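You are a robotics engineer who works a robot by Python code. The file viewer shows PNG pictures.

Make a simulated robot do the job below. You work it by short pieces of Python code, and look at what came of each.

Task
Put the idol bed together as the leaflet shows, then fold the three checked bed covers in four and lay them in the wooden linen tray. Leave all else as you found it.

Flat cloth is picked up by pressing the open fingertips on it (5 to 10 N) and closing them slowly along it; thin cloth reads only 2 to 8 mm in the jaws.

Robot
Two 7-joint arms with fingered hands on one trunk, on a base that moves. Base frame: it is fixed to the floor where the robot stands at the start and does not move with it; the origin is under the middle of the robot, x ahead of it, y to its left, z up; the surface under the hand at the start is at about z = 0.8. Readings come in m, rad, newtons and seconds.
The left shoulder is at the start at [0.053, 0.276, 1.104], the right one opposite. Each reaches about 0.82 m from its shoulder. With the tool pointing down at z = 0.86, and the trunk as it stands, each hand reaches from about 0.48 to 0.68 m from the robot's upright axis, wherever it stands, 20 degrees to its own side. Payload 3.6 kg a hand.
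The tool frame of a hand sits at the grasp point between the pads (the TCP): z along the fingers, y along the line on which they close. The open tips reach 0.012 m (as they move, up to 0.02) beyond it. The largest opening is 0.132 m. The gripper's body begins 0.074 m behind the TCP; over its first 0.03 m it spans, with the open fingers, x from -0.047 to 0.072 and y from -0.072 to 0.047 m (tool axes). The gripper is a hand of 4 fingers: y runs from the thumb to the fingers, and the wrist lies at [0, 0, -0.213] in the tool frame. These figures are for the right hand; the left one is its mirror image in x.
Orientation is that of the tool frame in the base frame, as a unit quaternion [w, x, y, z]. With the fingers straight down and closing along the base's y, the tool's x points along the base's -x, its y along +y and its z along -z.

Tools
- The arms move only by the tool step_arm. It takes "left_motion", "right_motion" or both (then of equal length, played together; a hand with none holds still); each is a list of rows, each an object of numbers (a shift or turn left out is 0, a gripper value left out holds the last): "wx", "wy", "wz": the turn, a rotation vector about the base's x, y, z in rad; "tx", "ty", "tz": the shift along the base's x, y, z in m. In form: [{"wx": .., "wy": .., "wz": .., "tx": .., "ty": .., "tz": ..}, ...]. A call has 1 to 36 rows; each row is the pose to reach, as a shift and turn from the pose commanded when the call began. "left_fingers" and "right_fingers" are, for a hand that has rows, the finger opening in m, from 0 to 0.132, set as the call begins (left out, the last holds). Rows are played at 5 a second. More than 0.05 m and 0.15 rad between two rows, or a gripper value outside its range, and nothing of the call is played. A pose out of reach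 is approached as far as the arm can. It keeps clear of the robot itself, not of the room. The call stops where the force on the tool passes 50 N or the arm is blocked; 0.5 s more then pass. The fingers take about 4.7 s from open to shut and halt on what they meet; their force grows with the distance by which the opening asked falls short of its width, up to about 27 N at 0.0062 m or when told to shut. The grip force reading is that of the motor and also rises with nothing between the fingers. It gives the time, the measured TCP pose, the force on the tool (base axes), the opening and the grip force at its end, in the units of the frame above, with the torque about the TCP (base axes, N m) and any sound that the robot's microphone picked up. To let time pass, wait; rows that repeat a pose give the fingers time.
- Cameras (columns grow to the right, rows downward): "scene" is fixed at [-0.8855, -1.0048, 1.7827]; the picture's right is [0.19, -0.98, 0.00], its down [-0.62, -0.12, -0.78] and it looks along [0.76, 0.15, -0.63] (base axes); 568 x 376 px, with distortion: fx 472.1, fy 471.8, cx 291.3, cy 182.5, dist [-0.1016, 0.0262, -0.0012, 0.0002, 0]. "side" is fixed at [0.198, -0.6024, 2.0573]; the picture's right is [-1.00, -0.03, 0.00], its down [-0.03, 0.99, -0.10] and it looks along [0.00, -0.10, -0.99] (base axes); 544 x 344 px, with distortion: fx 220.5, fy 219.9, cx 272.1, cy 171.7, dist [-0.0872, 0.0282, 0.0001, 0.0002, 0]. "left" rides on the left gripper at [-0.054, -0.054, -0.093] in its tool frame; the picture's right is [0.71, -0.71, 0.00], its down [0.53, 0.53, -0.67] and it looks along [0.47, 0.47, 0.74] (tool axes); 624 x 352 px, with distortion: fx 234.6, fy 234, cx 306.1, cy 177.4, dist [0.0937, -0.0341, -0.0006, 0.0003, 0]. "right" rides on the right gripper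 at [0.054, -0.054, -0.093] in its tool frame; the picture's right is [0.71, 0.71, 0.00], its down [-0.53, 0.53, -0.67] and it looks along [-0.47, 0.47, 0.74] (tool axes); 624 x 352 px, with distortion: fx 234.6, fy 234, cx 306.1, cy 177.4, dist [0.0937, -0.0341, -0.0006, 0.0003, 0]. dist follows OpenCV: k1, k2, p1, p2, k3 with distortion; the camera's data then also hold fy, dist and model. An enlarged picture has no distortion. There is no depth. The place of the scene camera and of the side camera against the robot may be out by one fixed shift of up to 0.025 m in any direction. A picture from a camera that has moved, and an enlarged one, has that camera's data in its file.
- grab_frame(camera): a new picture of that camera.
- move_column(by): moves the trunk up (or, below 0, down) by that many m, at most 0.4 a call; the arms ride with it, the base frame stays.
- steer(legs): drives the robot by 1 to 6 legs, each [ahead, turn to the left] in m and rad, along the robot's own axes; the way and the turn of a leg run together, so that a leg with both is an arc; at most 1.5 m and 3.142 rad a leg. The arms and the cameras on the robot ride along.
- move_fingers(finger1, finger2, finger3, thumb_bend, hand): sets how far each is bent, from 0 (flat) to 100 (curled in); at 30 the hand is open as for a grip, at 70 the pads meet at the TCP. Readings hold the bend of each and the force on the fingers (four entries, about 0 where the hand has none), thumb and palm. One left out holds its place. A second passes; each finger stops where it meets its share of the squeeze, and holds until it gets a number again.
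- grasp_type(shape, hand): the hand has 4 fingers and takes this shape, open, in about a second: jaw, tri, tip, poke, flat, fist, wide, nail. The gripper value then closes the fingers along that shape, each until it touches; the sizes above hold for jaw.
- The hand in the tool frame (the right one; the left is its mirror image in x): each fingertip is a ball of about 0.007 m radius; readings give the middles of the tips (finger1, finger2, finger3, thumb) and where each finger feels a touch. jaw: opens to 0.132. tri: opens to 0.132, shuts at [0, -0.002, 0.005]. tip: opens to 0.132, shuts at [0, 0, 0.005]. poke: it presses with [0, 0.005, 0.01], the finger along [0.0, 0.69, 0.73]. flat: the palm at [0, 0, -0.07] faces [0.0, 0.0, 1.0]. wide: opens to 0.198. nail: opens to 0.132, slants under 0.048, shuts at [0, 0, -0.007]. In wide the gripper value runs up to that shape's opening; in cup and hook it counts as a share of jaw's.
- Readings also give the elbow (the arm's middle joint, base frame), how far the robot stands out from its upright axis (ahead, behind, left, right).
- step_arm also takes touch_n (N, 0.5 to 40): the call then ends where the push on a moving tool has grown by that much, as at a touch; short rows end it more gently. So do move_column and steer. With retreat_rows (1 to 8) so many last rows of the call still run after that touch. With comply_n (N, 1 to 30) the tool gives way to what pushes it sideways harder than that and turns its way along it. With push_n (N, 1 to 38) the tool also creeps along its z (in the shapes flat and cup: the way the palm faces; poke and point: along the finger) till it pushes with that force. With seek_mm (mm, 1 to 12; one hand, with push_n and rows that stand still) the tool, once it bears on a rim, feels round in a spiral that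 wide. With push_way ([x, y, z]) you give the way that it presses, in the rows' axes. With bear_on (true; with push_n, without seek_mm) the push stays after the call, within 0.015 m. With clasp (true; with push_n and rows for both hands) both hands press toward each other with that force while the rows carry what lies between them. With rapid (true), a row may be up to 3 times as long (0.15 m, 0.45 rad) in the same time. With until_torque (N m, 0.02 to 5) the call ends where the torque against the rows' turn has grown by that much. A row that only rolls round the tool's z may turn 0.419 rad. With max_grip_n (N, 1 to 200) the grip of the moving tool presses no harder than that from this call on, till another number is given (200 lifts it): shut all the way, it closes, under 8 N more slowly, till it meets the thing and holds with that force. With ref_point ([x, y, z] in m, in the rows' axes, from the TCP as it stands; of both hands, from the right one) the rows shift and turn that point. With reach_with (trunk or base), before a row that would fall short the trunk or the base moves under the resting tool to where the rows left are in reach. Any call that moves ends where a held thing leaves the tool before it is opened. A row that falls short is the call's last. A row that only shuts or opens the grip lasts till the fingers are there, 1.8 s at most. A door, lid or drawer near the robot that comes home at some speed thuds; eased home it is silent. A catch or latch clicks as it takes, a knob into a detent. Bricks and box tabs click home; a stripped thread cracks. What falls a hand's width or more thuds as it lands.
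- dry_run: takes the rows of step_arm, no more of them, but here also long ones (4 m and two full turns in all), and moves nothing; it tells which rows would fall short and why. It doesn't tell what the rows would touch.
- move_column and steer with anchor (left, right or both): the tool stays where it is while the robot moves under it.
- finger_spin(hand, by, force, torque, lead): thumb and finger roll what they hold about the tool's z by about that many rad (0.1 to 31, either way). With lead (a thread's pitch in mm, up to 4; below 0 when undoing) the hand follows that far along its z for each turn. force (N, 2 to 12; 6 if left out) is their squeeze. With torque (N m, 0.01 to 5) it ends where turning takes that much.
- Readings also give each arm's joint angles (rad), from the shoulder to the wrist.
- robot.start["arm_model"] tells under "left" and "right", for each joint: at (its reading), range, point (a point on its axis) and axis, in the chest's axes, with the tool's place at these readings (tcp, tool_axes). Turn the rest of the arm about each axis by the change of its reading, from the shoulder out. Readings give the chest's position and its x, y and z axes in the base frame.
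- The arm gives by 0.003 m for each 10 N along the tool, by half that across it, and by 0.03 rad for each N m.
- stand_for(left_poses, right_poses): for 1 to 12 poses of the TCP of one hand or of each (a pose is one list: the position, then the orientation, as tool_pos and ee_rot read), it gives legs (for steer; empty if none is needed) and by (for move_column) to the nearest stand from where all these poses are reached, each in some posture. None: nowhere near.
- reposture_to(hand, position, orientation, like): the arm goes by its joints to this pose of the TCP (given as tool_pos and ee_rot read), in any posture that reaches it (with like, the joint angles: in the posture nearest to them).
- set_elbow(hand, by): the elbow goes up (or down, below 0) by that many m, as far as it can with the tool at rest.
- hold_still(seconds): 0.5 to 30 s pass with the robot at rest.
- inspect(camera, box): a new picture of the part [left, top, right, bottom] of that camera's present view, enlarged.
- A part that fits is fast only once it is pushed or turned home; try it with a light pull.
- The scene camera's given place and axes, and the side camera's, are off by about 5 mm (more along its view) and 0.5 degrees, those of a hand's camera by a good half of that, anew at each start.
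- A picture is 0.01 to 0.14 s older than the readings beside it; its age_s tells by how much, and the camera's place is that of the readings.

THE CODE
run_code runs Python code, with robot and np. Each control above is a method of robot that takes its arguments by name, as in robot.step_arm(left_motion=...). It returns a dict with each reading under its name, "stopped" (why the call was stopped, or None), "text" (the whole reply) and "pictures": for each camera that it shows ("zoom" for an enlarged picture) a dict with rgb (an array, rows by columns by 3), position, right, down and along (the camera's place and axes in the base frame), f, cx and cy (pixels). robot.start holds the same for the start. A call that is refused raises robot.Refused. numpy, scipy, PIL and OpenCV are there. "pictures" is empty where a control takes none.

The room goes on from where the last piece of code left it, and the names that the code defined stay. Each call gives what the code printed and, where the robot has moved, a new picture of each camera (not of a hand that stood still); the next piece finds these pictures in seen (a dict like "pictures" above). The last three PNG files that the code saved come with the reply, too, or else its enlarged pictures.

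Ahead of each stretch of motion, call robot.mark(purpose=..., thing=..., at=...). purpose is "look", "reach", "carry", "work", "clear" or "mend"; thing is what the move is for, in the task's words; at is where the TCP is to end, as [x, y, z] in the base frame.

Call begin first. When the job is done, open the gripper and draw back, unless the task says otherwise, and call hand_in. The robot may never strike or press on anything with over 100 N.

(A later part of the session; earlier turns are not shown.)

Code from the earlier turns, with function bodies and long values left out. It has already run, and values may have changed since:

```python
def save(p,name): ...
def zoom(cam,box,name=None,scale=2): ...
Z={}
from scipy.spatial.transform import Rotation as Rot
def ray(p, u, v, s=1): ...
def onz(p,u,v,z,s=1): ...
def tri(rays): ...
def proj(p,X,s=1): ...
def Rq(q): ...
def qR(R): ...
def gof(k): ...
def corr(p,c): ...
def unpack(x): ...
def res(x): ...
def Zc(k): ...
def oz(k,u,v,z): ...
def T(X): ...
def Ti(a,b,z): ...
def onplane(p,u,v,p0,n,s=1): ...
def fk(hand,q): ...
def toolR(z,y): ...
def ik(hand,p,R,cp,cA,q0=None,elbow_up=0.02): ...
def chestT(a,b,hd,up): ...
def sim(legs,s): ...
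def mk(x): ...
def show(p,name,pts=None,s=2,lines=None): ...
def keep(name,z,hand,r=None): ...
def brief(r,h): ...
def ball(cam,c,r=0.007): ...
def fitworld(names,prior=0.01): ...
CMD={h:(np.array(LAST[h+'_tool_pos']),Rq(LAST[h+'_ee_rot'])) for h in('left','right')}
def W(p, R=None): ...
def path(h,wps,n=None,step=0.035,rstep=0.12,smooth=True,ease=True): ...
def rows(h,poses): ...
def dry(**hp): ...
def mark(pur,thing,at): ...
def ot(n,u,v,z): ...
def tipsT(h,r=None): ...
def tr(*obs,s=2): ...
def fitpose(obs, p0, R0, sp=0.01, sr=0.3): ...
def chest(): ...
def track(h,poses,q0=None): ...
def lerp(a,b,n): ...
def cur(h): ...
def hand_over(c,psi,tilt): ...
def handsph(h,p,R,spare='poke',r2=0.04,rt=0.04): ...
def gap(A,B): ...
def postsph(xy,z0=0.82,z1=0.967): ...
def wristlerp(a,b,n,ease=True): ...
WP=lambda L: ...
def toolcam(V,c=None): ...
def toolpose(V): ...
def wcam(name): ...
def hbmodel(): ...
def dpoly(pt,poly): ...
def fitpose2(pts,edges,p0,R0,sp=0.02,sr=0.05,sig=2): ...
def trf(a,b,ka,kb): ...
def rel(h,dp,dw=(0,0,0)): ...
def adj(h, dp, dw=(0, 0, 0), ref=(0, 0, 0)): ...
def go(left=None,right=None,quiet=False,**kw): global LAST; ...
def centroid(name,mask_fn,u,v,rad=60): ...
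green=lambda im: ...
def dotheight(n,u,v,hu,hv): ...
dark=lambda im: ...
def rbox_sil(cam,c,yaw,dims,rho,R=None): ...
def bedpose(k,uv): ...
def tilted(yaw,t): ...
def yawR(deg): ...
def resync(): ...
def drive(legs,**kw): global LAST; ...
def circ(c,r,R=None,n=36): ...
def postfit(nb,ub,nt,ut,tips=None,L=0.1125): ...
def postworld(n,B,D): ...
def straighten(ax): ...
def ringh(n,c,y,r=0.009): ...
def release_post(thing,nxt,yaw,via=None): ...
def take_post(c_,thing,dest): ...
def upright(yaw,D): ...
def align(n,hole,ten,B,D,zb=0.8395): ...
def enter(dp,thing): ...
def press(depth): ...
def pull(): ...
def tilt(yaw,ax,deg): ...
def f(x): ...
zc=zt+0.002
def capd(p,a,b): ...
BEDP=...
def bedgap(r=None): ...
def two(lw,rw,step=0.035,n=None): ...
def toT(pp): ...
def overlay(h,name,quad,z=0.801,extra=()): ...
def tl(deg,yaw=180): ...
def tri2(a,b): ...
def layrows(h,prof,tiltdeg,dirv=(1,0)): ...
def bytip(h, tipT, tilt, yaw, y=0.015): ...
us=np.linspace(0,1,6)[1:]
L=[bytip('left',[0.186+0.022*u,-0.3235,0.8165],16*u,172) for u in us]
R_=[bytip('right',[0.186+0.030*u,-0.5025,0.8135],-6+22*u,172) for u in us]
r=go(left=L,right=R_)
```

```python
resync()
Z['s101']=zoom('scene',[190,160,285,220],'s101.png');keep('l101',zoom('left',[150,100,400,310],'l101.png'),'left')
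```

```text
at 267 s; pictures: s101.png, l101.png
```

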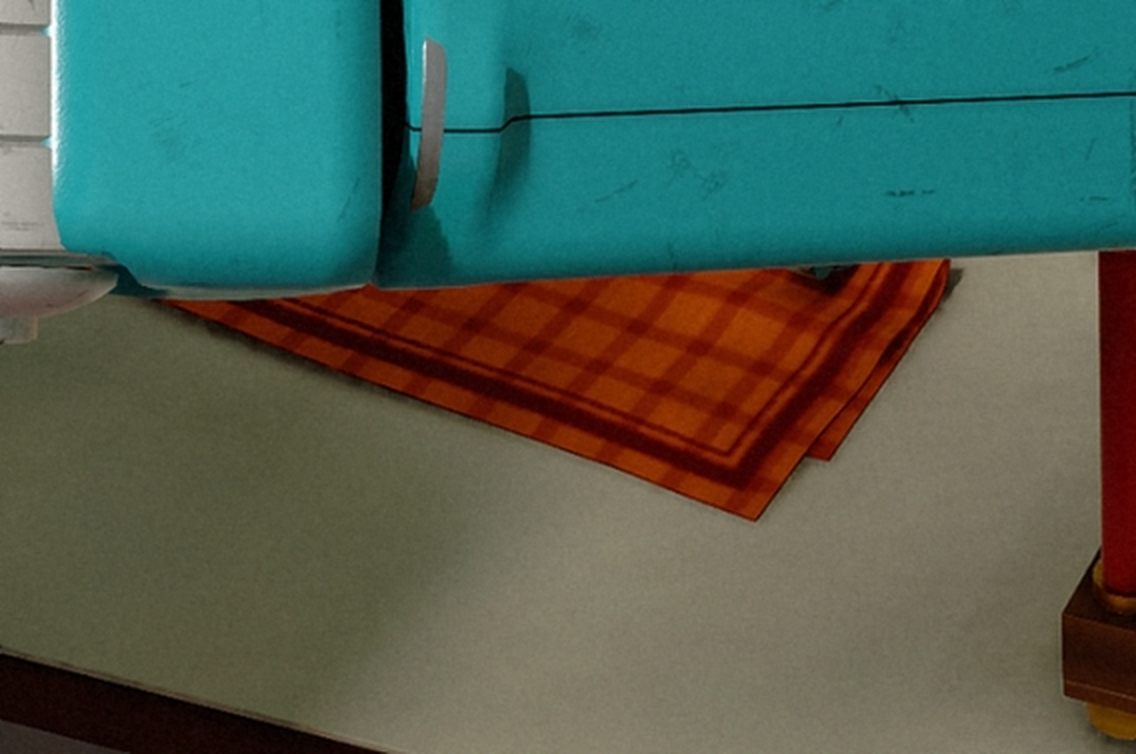

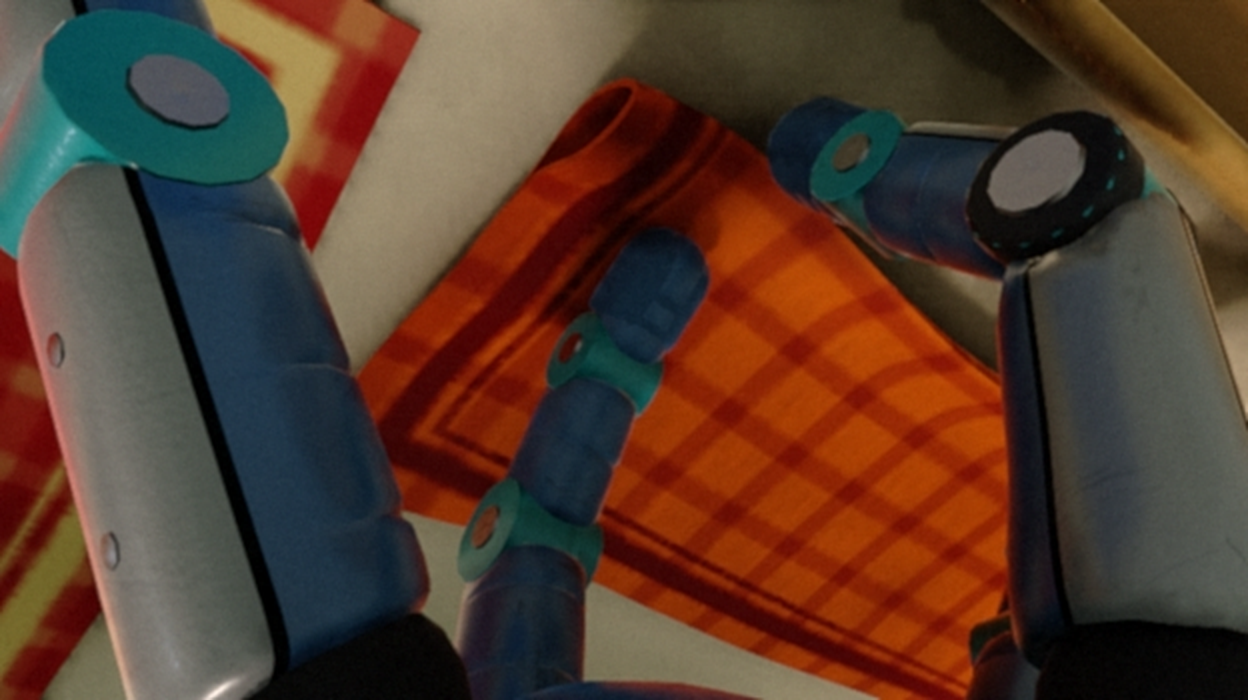

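```python
print(T(oz('s101',755,520,zc)),T(oz('s101',829,460,zc)))
mark('mend','orange checked bed cover: line up the edges',Ti(0.152,-0.512,0.818))
r=go(right=path('right',[bytip('right',[0.212,-0.503,0.826],16,172),bytip('right',[0.135,-0.509,0.828],16,176),bytip('right',[0.1185,-0.51,0.81],16,178)],step=0.025),quiet=True);print(r['stopped'],tipsT('right')[1],r['right_force'],bedgap())
r=go(right=[adj('right',[0.021*u,0,0]) for u in(0,0,0,0.2,0.4,0.6,0.8,1,1)],push_n=3);print(tipsT('right')[1])
Z['s102']=zoom('scene',[190,160,285,220],'s102.png');keep('r102',zoom('right',[100,0,520,236],'r102.png'),'right');Z['t102']=zoom('side',[240,165,305,230],'t102.png')
```

```text
[ 0.1069 -0.5245  0.7967] [ 0.1354 -0.5335  0.7967]
None [ 0.1168 -0.5103  0.8105] [-0.6, -0.3, -0.1] 0.019
t 270.9 stopped None right T [ 0.1526 -0.5107  0.8172] F [-1.2, 0.0, 1.4] Tq [0.05, -0.16, 0.02] open 0.0178 grip 0.1 tip bend [6.0, 65.0, 5.0, 64.0] ff [0.0, 0.0, 0.0, 0.0, 0.1, 0.0] 
 tips [[0.0946, 0.0003, -0.0079], [0.0003, 0.0159, 0.0048], [-0.0957, -0.0002, -0.0088], [-0.0007, -0.0154, 0.0053]] 
 q [0.838, 1.185, -1.185, 2.21, 0.89, -1.286, -1.831] elbow [-0.0334 -0.7615  1.0909]
 err [ 0.0001 -0.0003 -0.0017] 0.006
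[ 0.1387 -0.5105  0.8081]
at 271 s; pictures: scene, right, side, s102.png, r102.png, t102.png
```

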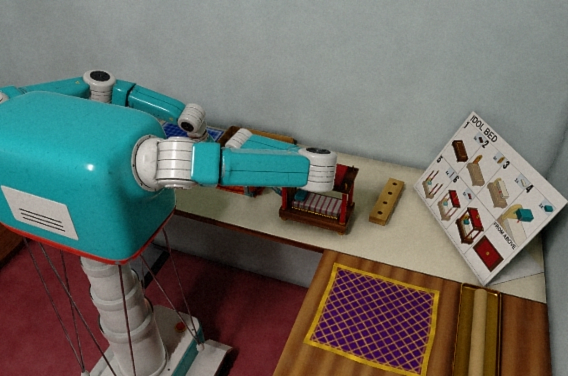

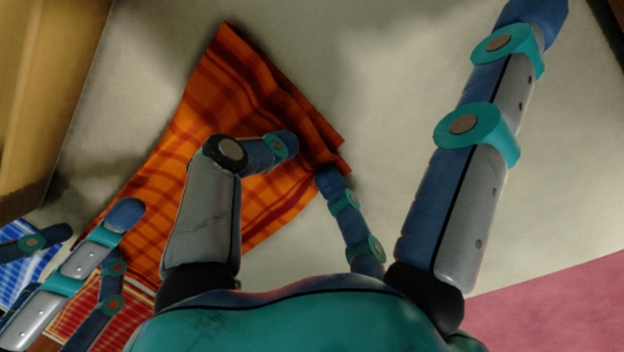

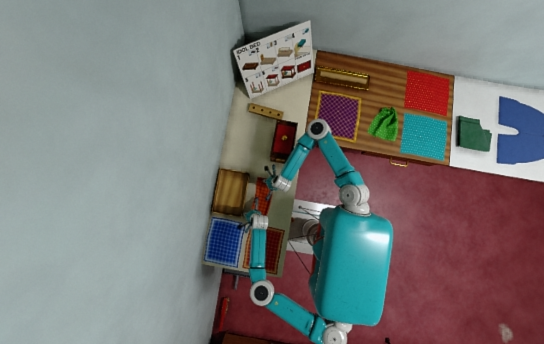

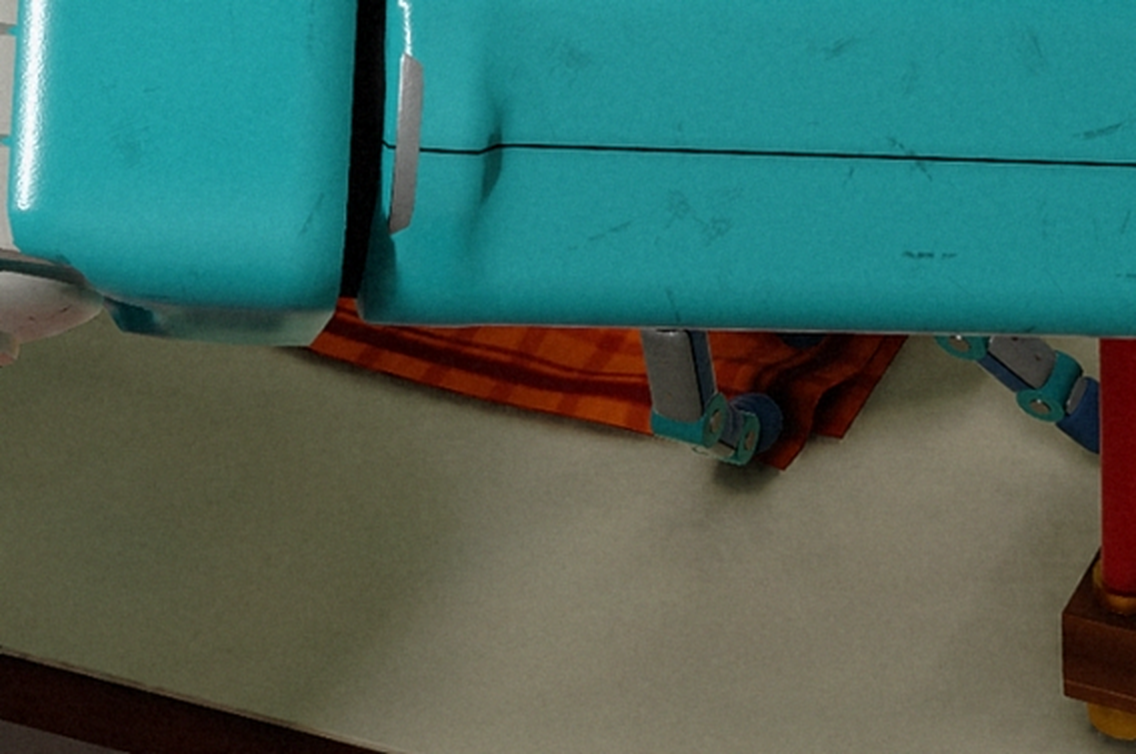

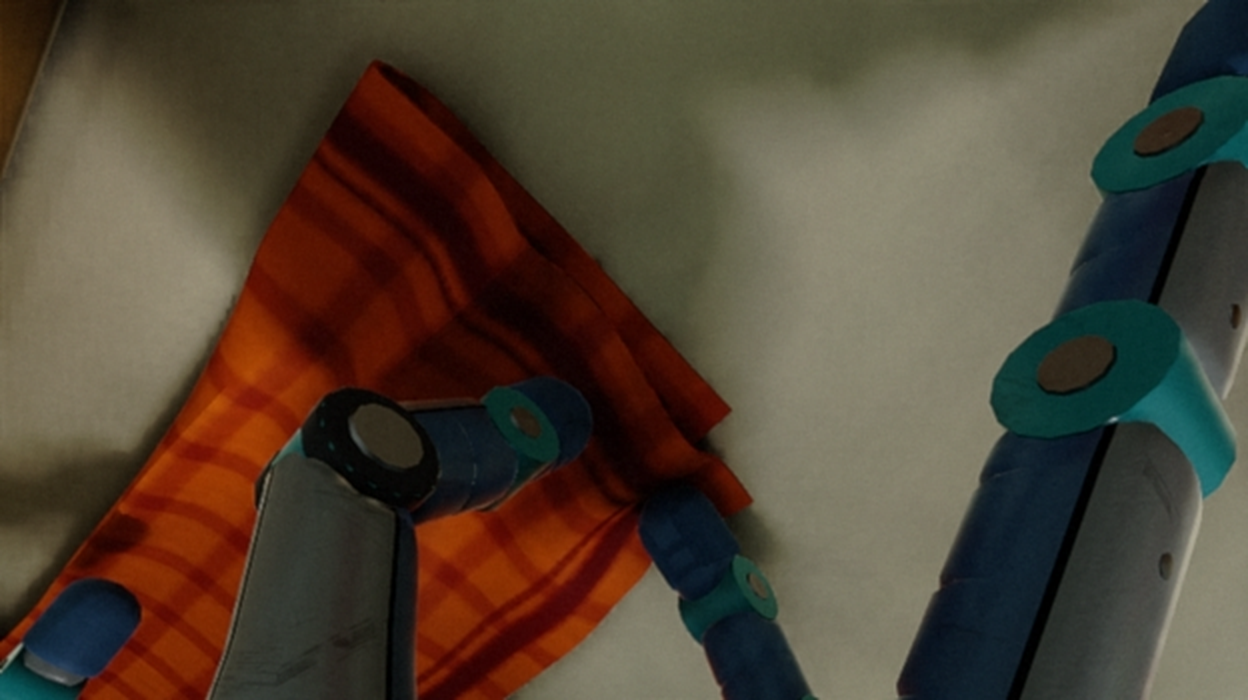

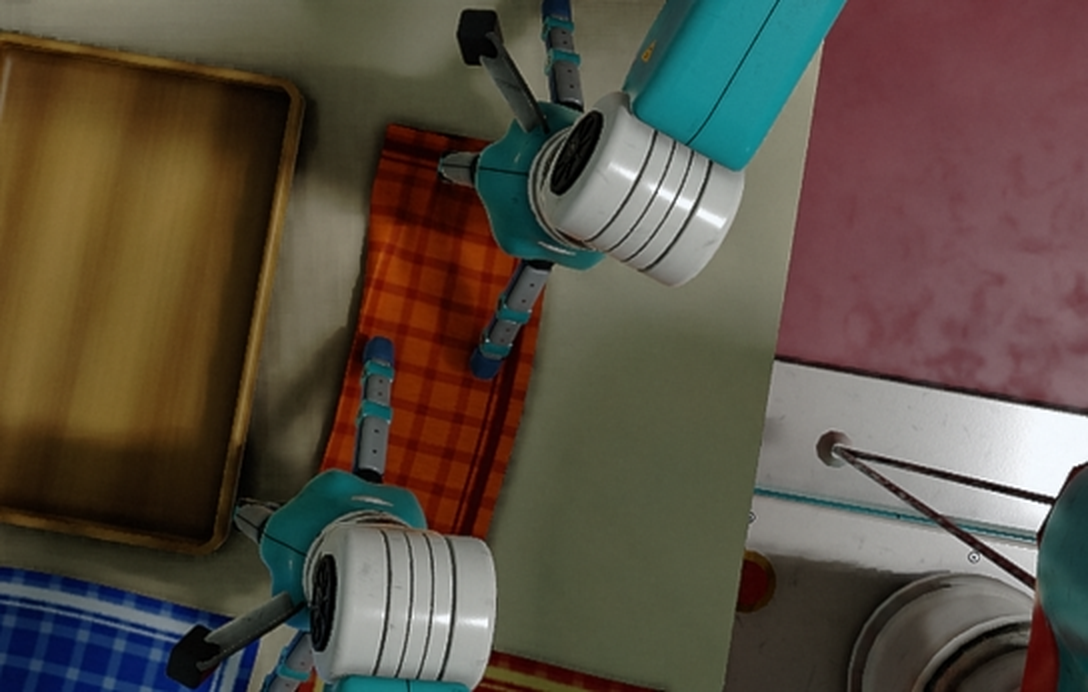

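```python
resync()
mark('carry','orange checked bed cover: draw the strip clear of the tray',Ti(0.13,-0.5,0.82))
mv=two([bytip('left',[0.2,-0.325,0.828],16,172),bytip('left',[0.172,-0.33,0.826],16,174),bytip('left',[0.168,-0.33,0.8145],16,174)],[bytip('right',[0.141,-0.508,0.826],16,176),bytip('right',[0.164,-0.5,0.826],16,174),bytip('right',[0.167,-0.498,0.813],16,174)],n=6)
r=go(**mv,quiet=True);print(r['stopped'],tipsT('left')[1],tipsT('right')[1],r['left_force'],r['right_force'])
us=(0,0,0.1,0.28,0.5,0.72,0.9,1)
r=go(left=[adj('left',[-0.056*u,0,0]) for u in us],right=[adj('right',[-0.045*u,0,0]) for u in us],push_n=4);print(tipsT('left')[1],tipsT('right')[1])
keep('l103',zoom('left',[100,0,624,296],'l103.png'),'left');keep('r103',zoom('right',[0,0,524,296],'r103.png'),'right');Z['t103']=zoom('side',[240,165,305,230],'t103.png')
```

```text
None [ 0.1744 -0.3274  0.814 ] [ 0.1602 -0.4985  0.8102] [12.9, 0.2, 1.8] [-13.9, -0.4, -1.1]
t 274.6 stopped None left T [ 0.1411 -0.3272  0.8149] F [19.5, 3.8, 13.0] Tq [-0.4, 0.4, 1.43] open 0.0185 grip 0.0 tip bend [6.0, 71.0, 5.0, 64.0] ff [0.0, 0.0, 0.0, 0.0, 0.0, 0.1] 
 tips [[-0.0953, 0.0003, -0.0079], [-0.0001, 0.0092, 0.0022], [0.0962, -0.0002, -0.0086], [-0.0002, -0.0167, 0.0053]] 
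 q [1.48, 0.026, -1.578, 1.45, -2.032, 1.33, 1.784] elbow [ 0.0989 -0.0481  1.1061]
 err [ 0.0161  0.0042 -0.0085] 0.0644
t 274.6 stopped None right T [ 0.1293 -0.5005  0.8134] F [-17.3, -3.1, 2.4] Tq [-0.24, -0.25, 1.53] open 0.0178 grip 0.1 tip bend [6.0, 69.0, 4.0, 64.0] ff [0.1, 0.1, 0.1, 0.0, 0.0, 0.0] 
 tips [[0.0946, 0.0003, -0.0079], [0.0003, 0.0118, 0.0028], [-0.0971, -0.0002, -0.0094], [-0.0007, -0.0154, 0.0053]] 
 q [0.829, 1.159, -1.211, 2.272, 0.848, -1.356, -1.752] elbow [-0.0309 -0.757   1.083 ]
 err [-0.0057 -0.0011 -0.0085] 0.0606
[ 0.1329 -0.3267  0.8102] [ 0.1186 -0.5004  0.8075]
at 275 s; pictures: scene, right, left, side, l103.png, r103.png, t103.png
```

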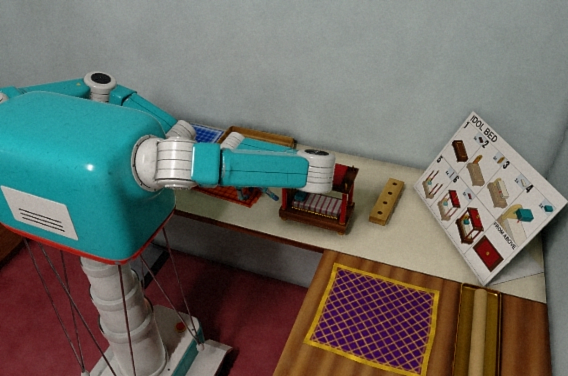

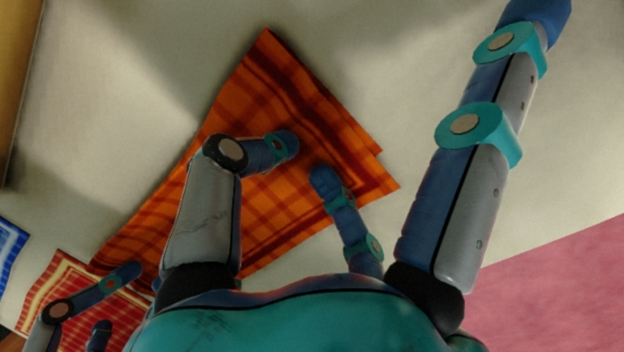

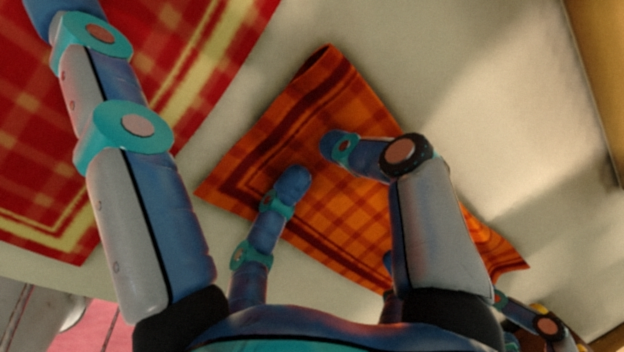

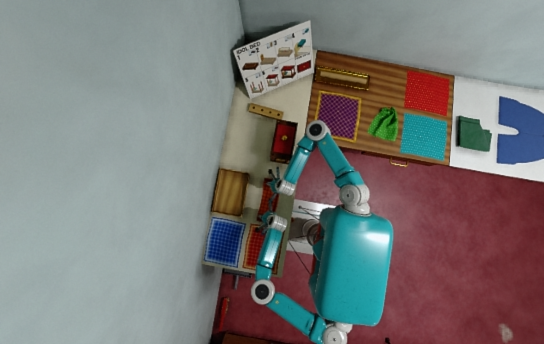

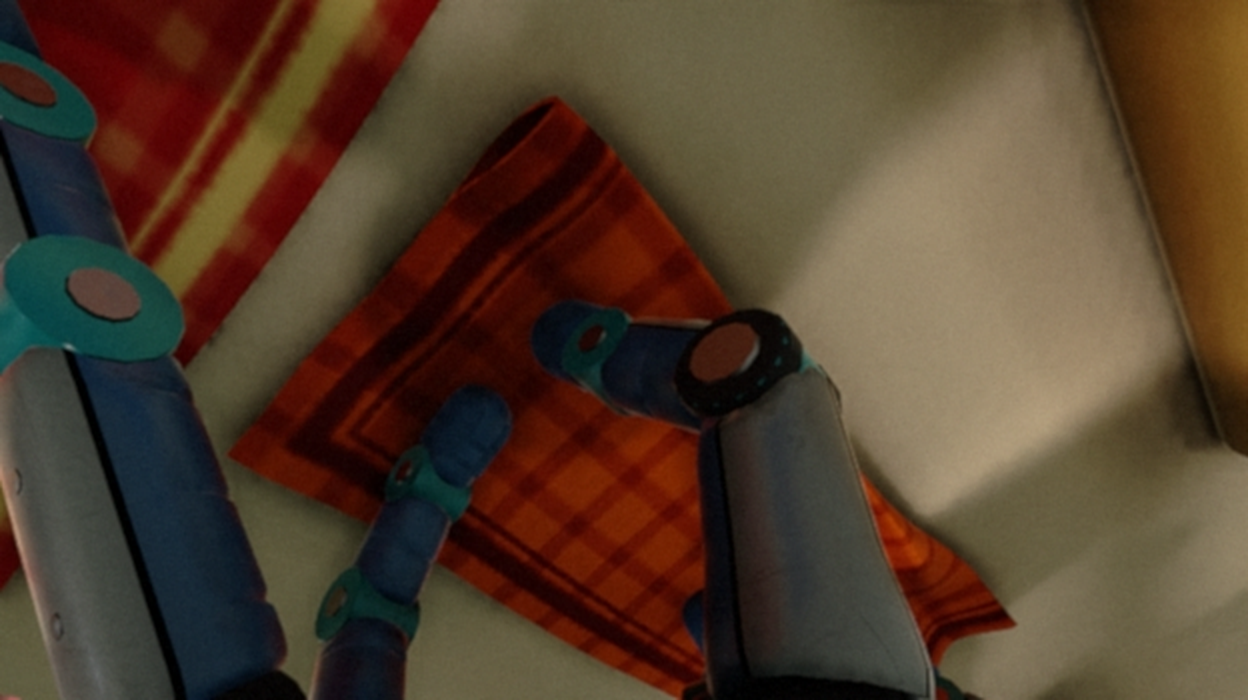

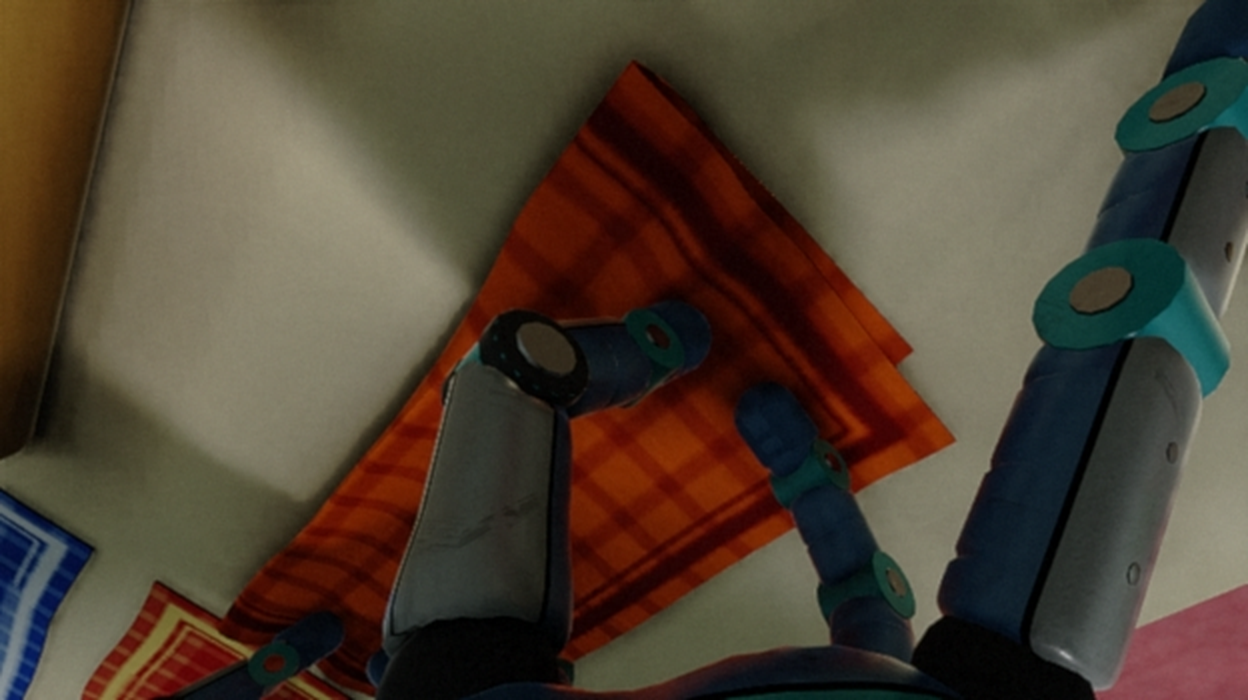

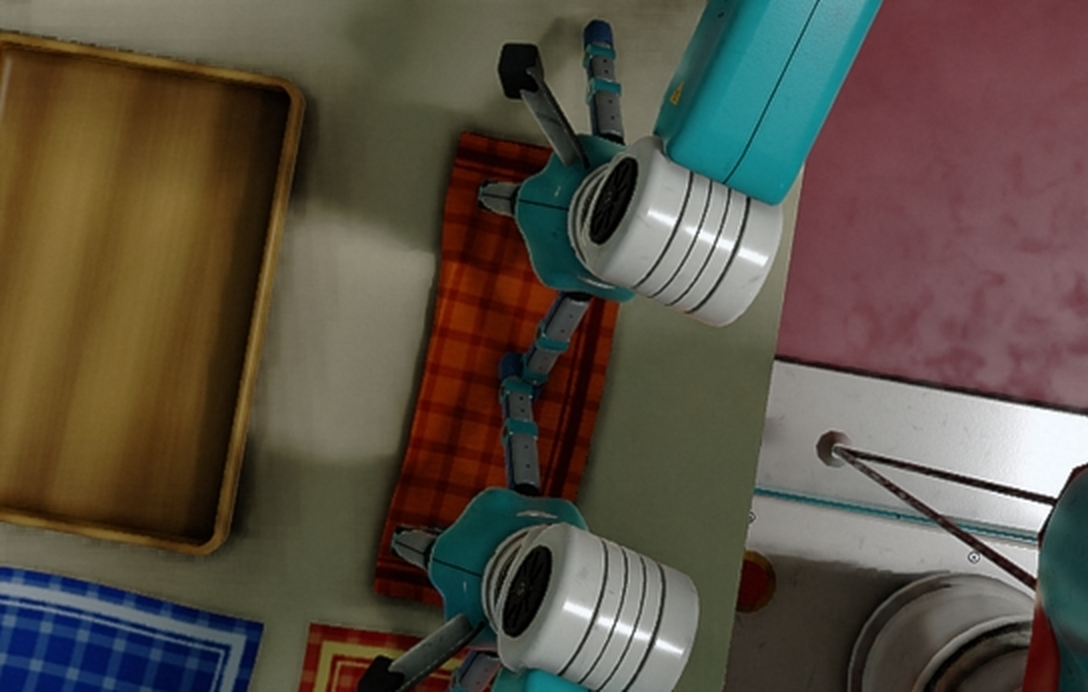

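```python
mark('mend','part the two hands',Ti(0.135,-0.49,0.86))
r=go(left=[adj('left',[0.008,0,0.014]),adj('left',[0.024,0.012,0.028]),adj('left',[0.03,0.045,0.04])],right=[adj('right',[-0.001,0,0.014]),adj('right',[-0.003,0,0.028]),adj('right',[-0.003,0,0.04])])
resync()
mark('reach','orange checked bed cover: second fold',Ti(0.14,-0.41,0.87))
mv=two([W([0.135,-0.15,0.89],yawR(176)),W([0.126,-0.05,0.90],yawR(172))],[W([0.135,-0.46,0.875],yawR(135)),W([0.14,-0.41,0.875],yawR(88))])
print(min(gap(handsph('left',*toT(a),'tip',0.05,0.05),handsph('right',*toT(b),'tip',0.05,0.05)) for a,b in zip(mv['left'],mv['right'])),min(gap(handsph('right',*toT(b),'tip',0.04,0.04),(BEDP,np.zeros(len(BEDP)))) for b in mv['right']))
d=dry(**mv)
if abs(r['left_force'][0])<2 and 'every row is in reach' in d['text']:
    r=go(**mv,left_fingers=0.05,right_fingers=0.05);print(bedgap())
    keep('l104',zoom('left',[0,0,624,352],'l104.png'),'left');keep('r104',zoom('right',[0,0,624,352],'r104.png'),'right');Z['t104']=zoom('side',[240,165,305,230],'t104.png')
```

```text
t 275.7 stopped None left T [ 0.1587 -0.2871  0.8495] F [-0.3, -0.4, 0.4] Tq [0.05, -0.04, 0.01] open 0.0194 grip 0.0 tip bend [6.0, 63.0, 0.0, 64.0] ff [0.1, 0.0, 0.0, 0.1, 0.1, 0.0] 
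 tips [[-0.0953, 0.0003, -0.0079], [0.0005, 0.0164, 0.0058], [0.1003, -0.0003, -0.0134], [-0.0002, -0.0167, 0.0053]] 
 q [1.517, 0.201, -1.541, 1.618, -1.983, 1.342, 1.702] elbow [ 0.1167 -0.0021  1.132 ]
 err [-0.0124 -0.005  -0.0054] 0.0636
t 275.7 stopped None right T [ 0.1331 -0.4993  0.8543] F [-1.0, -0.5, -0.5] Tq [0.05, -0.19, 0.02] open 0.0178 grip 0.1 tip bend [6.0, 64.0, 0.0, 64.0] ff [0.0, 0.0, 0.0, 0.0, 0.0, 0.0] 
 tips [[0.0953, 0.0, -0.0086], [-0.0004, 0.0166, 0.0055], [-0.1027, 0.0002, -0.0168], [-0.0007, -0.0154, 0.0053]] 
 q [0.894, 1.196, -1.148, 2.33, 0.956, -1.421, -1.7] elbow [-0.0267 -0.7595  1.1039]
 err [0.0068 0.0011 0.0009] 0.0488
0.012976321631320677 0.04071345696056427
every row is in reach
left fingertips at the last pose, as now bent (base frame): [[0.287, -0.12, 0.908], [0.244, -0.207, 0.894], [0.232, -0.307, 0.913], [0.276, -0.216, 0.895]]
right fingertips at the last pose, as now bent (base frame): [[0.131, -0.553, 0.884], [0.227, -0.554, 0.869], [0.325, -0.589, 0.893], [0.221, -0.586, 0.87]]
t 279.2 stopped None left T [ 0.1263 -0.0497  0.9002] F [-0.1, 0.1, 0.3] Tq [-0.02, -0.02, 0.0] open 0.0499 grip 0.0 tip bend [6.0, 55.0, 5.0, 55.0] ff [0.1, 0.0, 0.0, 0.0, 0.0, 0.0] 
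 tips [[-0.0953, 0.0003, -0.0079], [-0.0001, 0.0316, 0.0054], [0.0977, 0.0004, -0.0101], [0.0006, -0.0326, 0.0049]] 
 q [1.405, 0.97, -1.443, 2.152, -1.662, 1.365, 1.34] elbow [0.0712 0.2267 1.178 ]
 err [0.0003 0.0003 0.0002] 0.0045
t 279.2 stopped None right T [ 0.1406 -0.4099  0.8756] F [-0.4, 0.1, -0.1] Tq [-0.02, -0.07, -0.01] open 0.0506 grip 0.1 tip bend [6.0, 55.0, 6.0, 55.0] ff [0.0, 0.0, 0.0, 0.0, 0.1, 0.0] 
 tips [[0.0953, 0.0, -0.0086], [-0.0004, 0.0321, 0.0049], [-0.0948, -0.0001, -0.0083], [0.0006, -0.0317, 0.0049]] 
 q [0.972, 0.829, -0.988, 2.068, 1.255, -1.714, -0.208] elbow [ 0.0399 -0.6794  1.0591]
 err [0.0006 0.0001 0.0006] 0.0128
0.021
at 279 s; pictures: scene, right, left, side, l104.png, r104.png, t104.png
```

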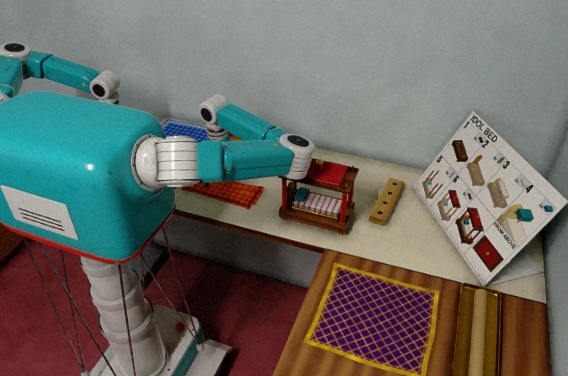

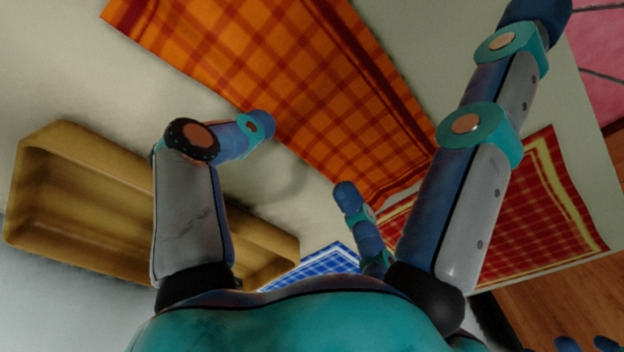

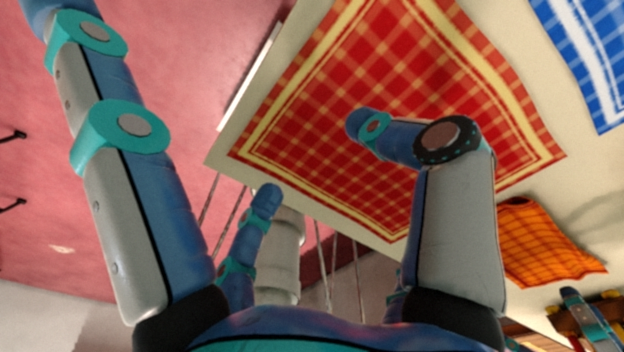

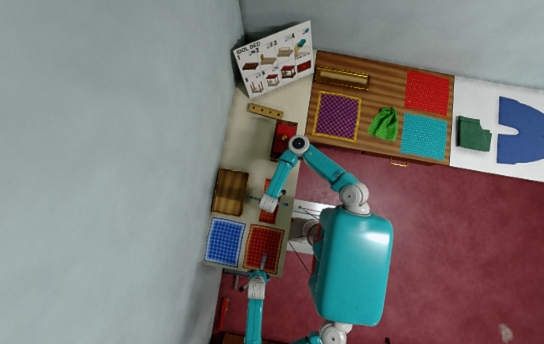

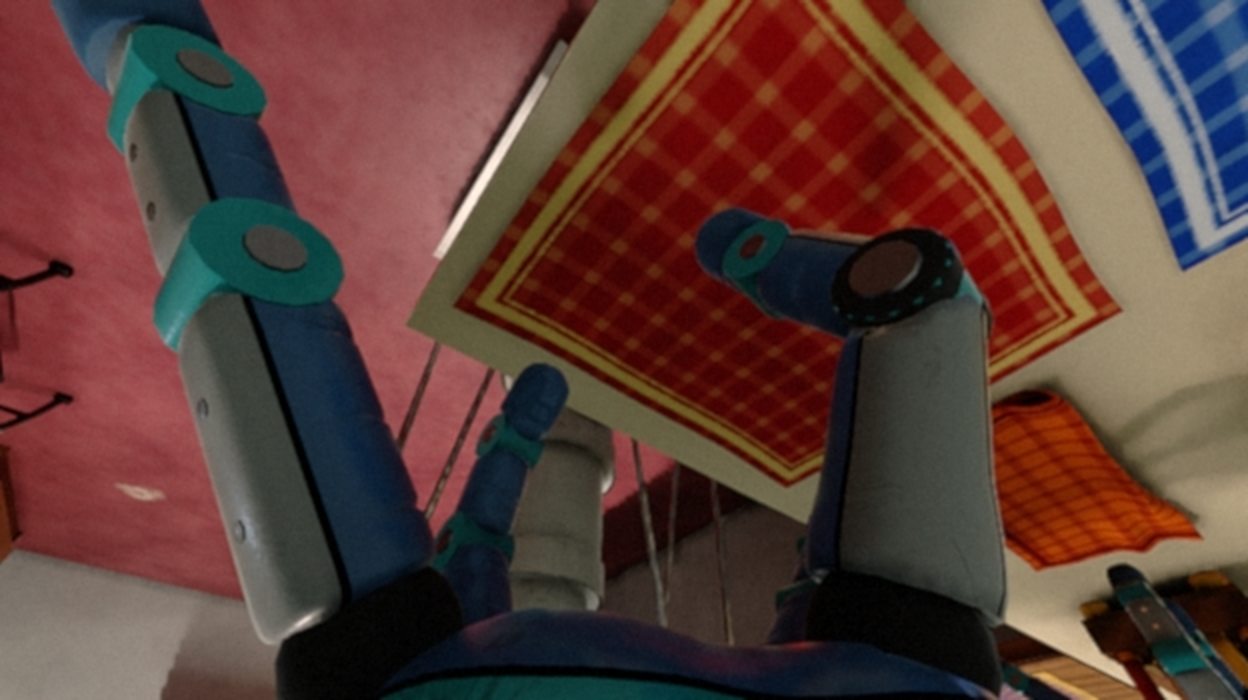

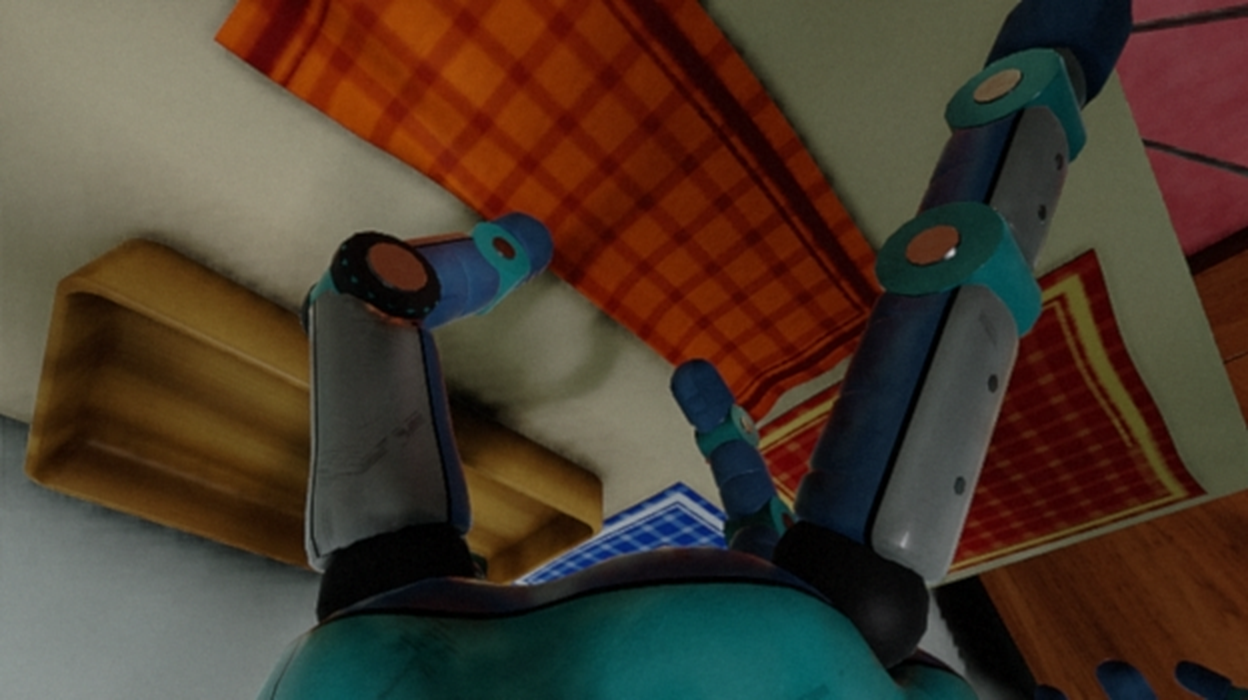

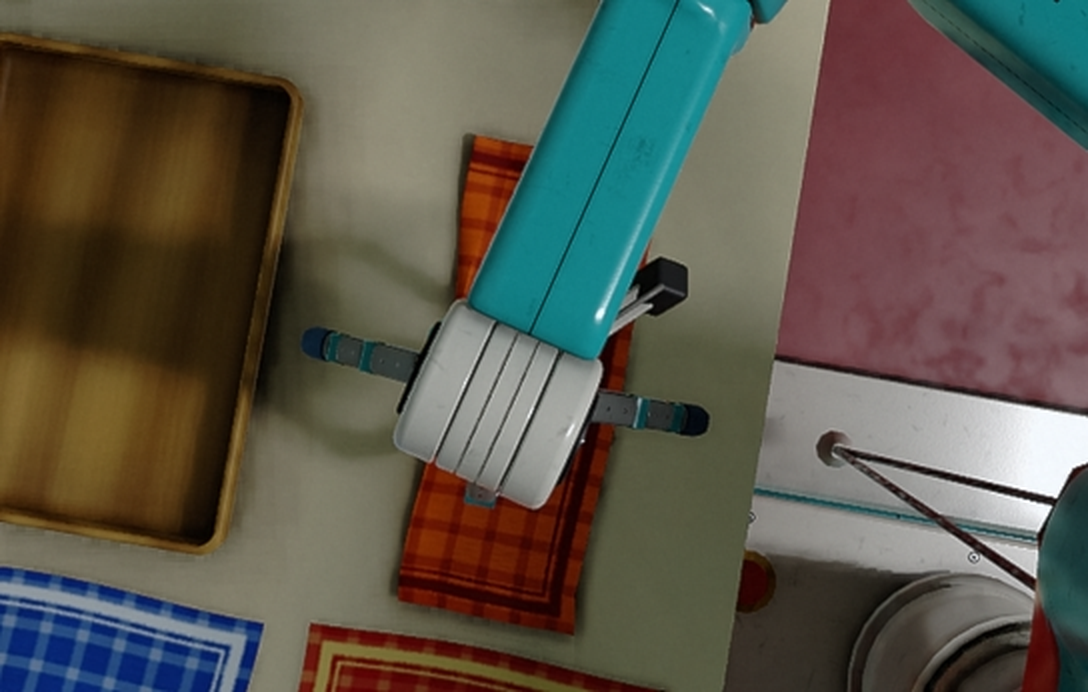

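```python
LAST=robot.set_elbow(hand='right',by=0.11);brief(LAST,'right');print(bedgap());resync()
Z['s105']=zoom('scene',[180,160,285,220],'s105.png');Z['t105']=zoom('side',[240,165,305,230],'t105.png');keep('l105',zoom('left',[470,180,624,300],'l105.png'),'left')
```

```text
t 280.5 stopped None right T [ 0.1404 -0.4101  0.8755] F [-0.1, 0.2, -0.1] Tq [-0.04, -0.02, 0.0] open 0.0506 grip 0.1 tip bend [6.0, 55.0, 6.0, 55.0] ff [0.0, 0.0, 0.0, 0.0, 0.0, 0.1] 
 tips [[0.0953, 0.0, -0.0086], [-0.0004, 0.0321, 0.0049], [-0.0948, -0.0001, -0.0083], [0.0006, -0.0317, 0.0049]] 
 q [1.375, 0.956, -1.482, 2.079, 1.438, -1.323, -0.12] elbow [ 0.0651 -0.6776  1.166 ]
0.104
at 280 s; pictures: scene, side, s105.png, t105.png, l105.png
```

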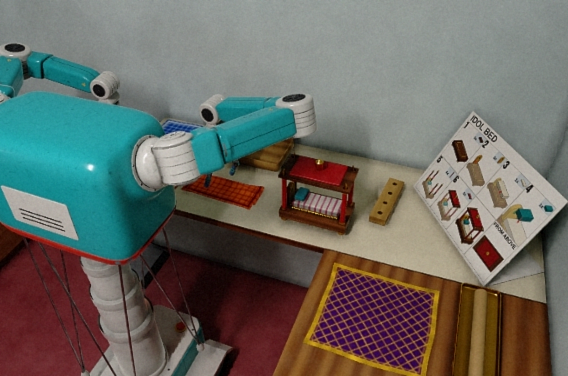

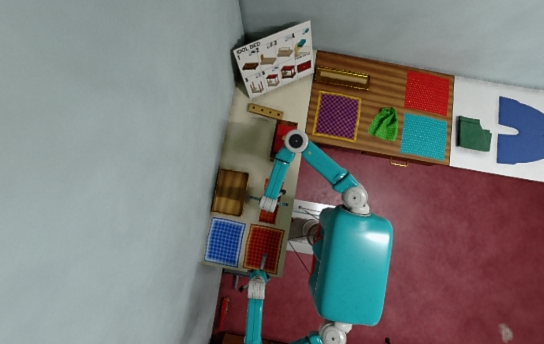

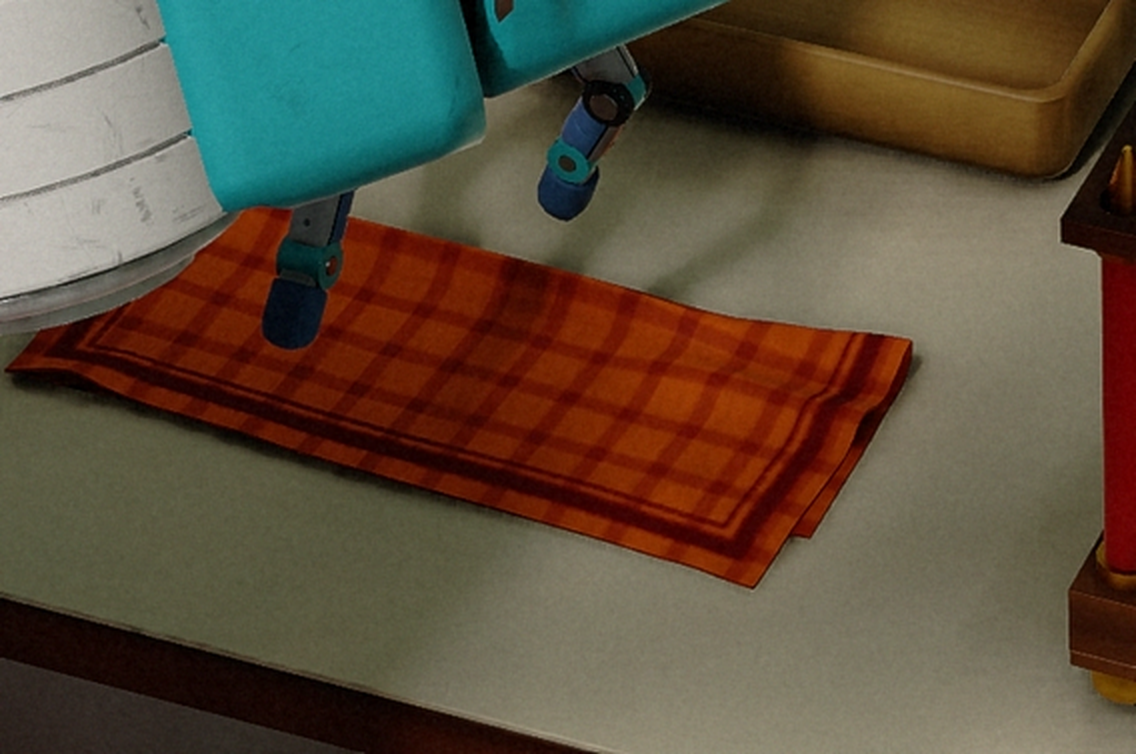

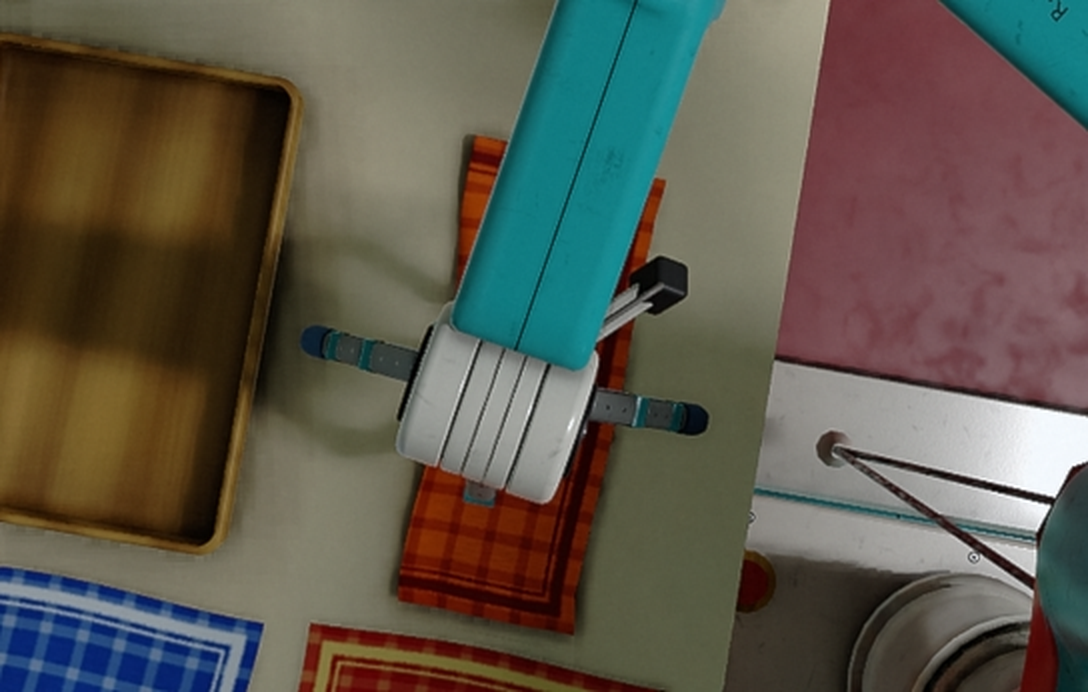

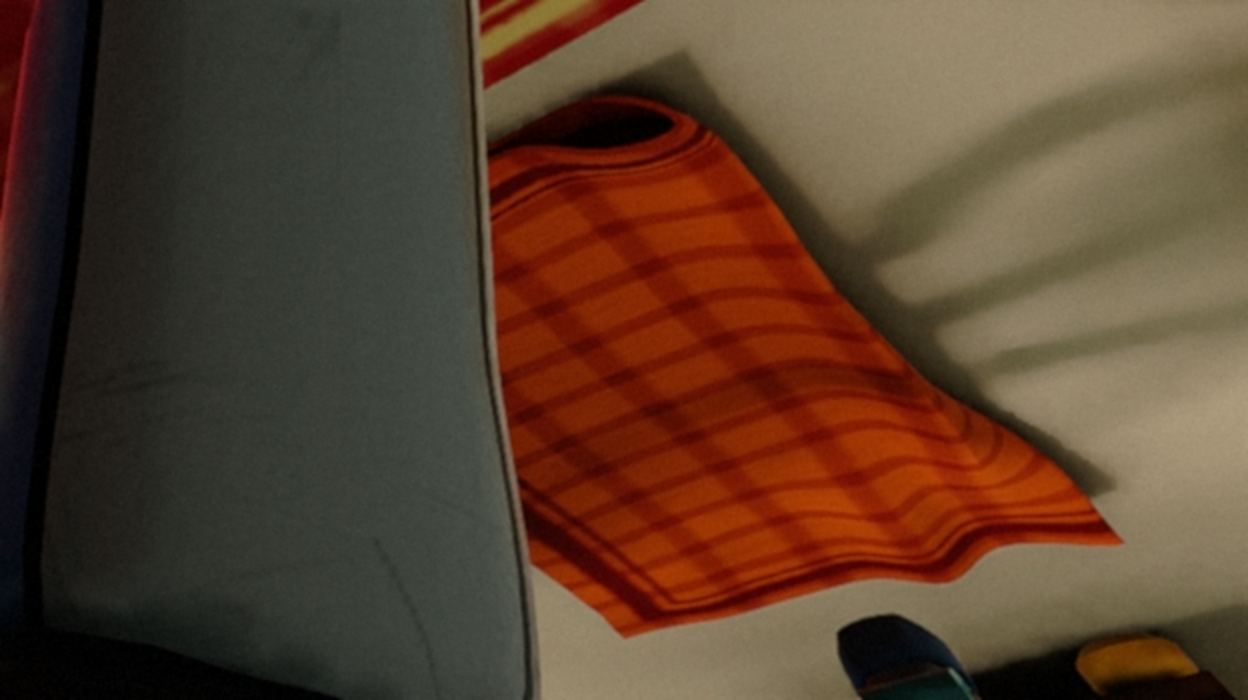

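```python
q={n:T(oz('t105',*uv,z)) for n,uv,z in (('foldR',(474,135),zc+0.008),('foldL',(398,600),zc+0.008),('openL',(574,635),zc+0.003),('openR',(665,181),zc+0.002))};print(q)
print('bottomR',T(oz('s105',811,537,zc)),'topR',T(oz('s105',753,588,zc)),'foldR by hand cam',ot('r104',215,39,0.81))
mF=(q['foldR']+q['foldL'])[:2]/2;mO=(q['openR']+q['openL'])[:2]/2;e=((q['foldL']-q['foldR'])+(q['openL']-q['openR']))[:2];yw=np.degrees(np.arctan2(e[1],e[0]));print(mF,mO,yw)
print('fold mid',ot('r104',500,225,0.808),'open mid',ot('r104',790,125,0.803))
```

```text
{'foldR': array([ 0.1775, -0.534 ,  0.8047]), 'foldL': array([ 0.1761, -0.2861,  0.8047]), 'openL': array([ 0.0818, -0.2827,  0.7997]), 'openR': array([ 0.0723, -0.5268,  0.7987])}
bottomR [ 0.0964 -0.535   0.7967] topR [ 0.071  -0.528   0.7967] foldR by hand cam [ 0.1767 -0.5314  0.81  ]
[ 0.1768 -0.4101] [ 0.077  -0.4048] 89.05659994786365
fold mid [ 0.1723 -0.4401  0.808 ] open mid [ 0.0815 -0.3887  0.803 ]
at 280 s; pictures: none, as the robot has not moved
```

```python
mark('reach','orange checked bed cover: second fold',Ti(0.133,-0.4035,0.814))
r=go(right=path('right',[W([0.134,-0.404,0.84],yawR(89)),W([0.133,-0.4035,0.818])],step=0.02),quiet=True)
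r=go(right=[CMD['right']]*4,push_n=8);print(tipsT('right'),bedgap())
keep('r106',zoom('right',[0,0,624,352],'r106.png'),'right');Z['s106']=zoom('scene',[180,160,285,220],'s106.png')
```

```text
t 282.9 stopped None right T [ 0.1331 -0.4026  0.8131] F [-0.8, -0.1, 8.4] Tq [0.05, -0.05, 0.01] open 0.0511 grip 0.2 tip bend [6.0, 56.0, 6.0, 54.0] ff [0.0, 0.0, 0.1, 0.0, 0.0, 0.1] 
 tips [[0.0953, 0.0, -0.0086], [0.0, 0.031, 0.0039], [-0.0948, -0.0001, -0.0083], [0.0006, -0.0317, 0.0049]] 
 q [1.279, 0.881, -1.564, 2.023, 1.29, -1.23, -0.112] elbow [ 0.0687 -0.6683  1.129 ]
 err [ 0.0001  0.0009 -0.0049] 0.0085
[[ 0.0378 -0.4011  0.8212]
 [ 0.1337 -0.3716  0.8094]
 [ 0.2279 -0.4043  0.8219]
 [ 0.132  -0.4343  0.808 ]] 0.064
at 283 s; pictures: scene, right, side, r106.png, s106.png
```

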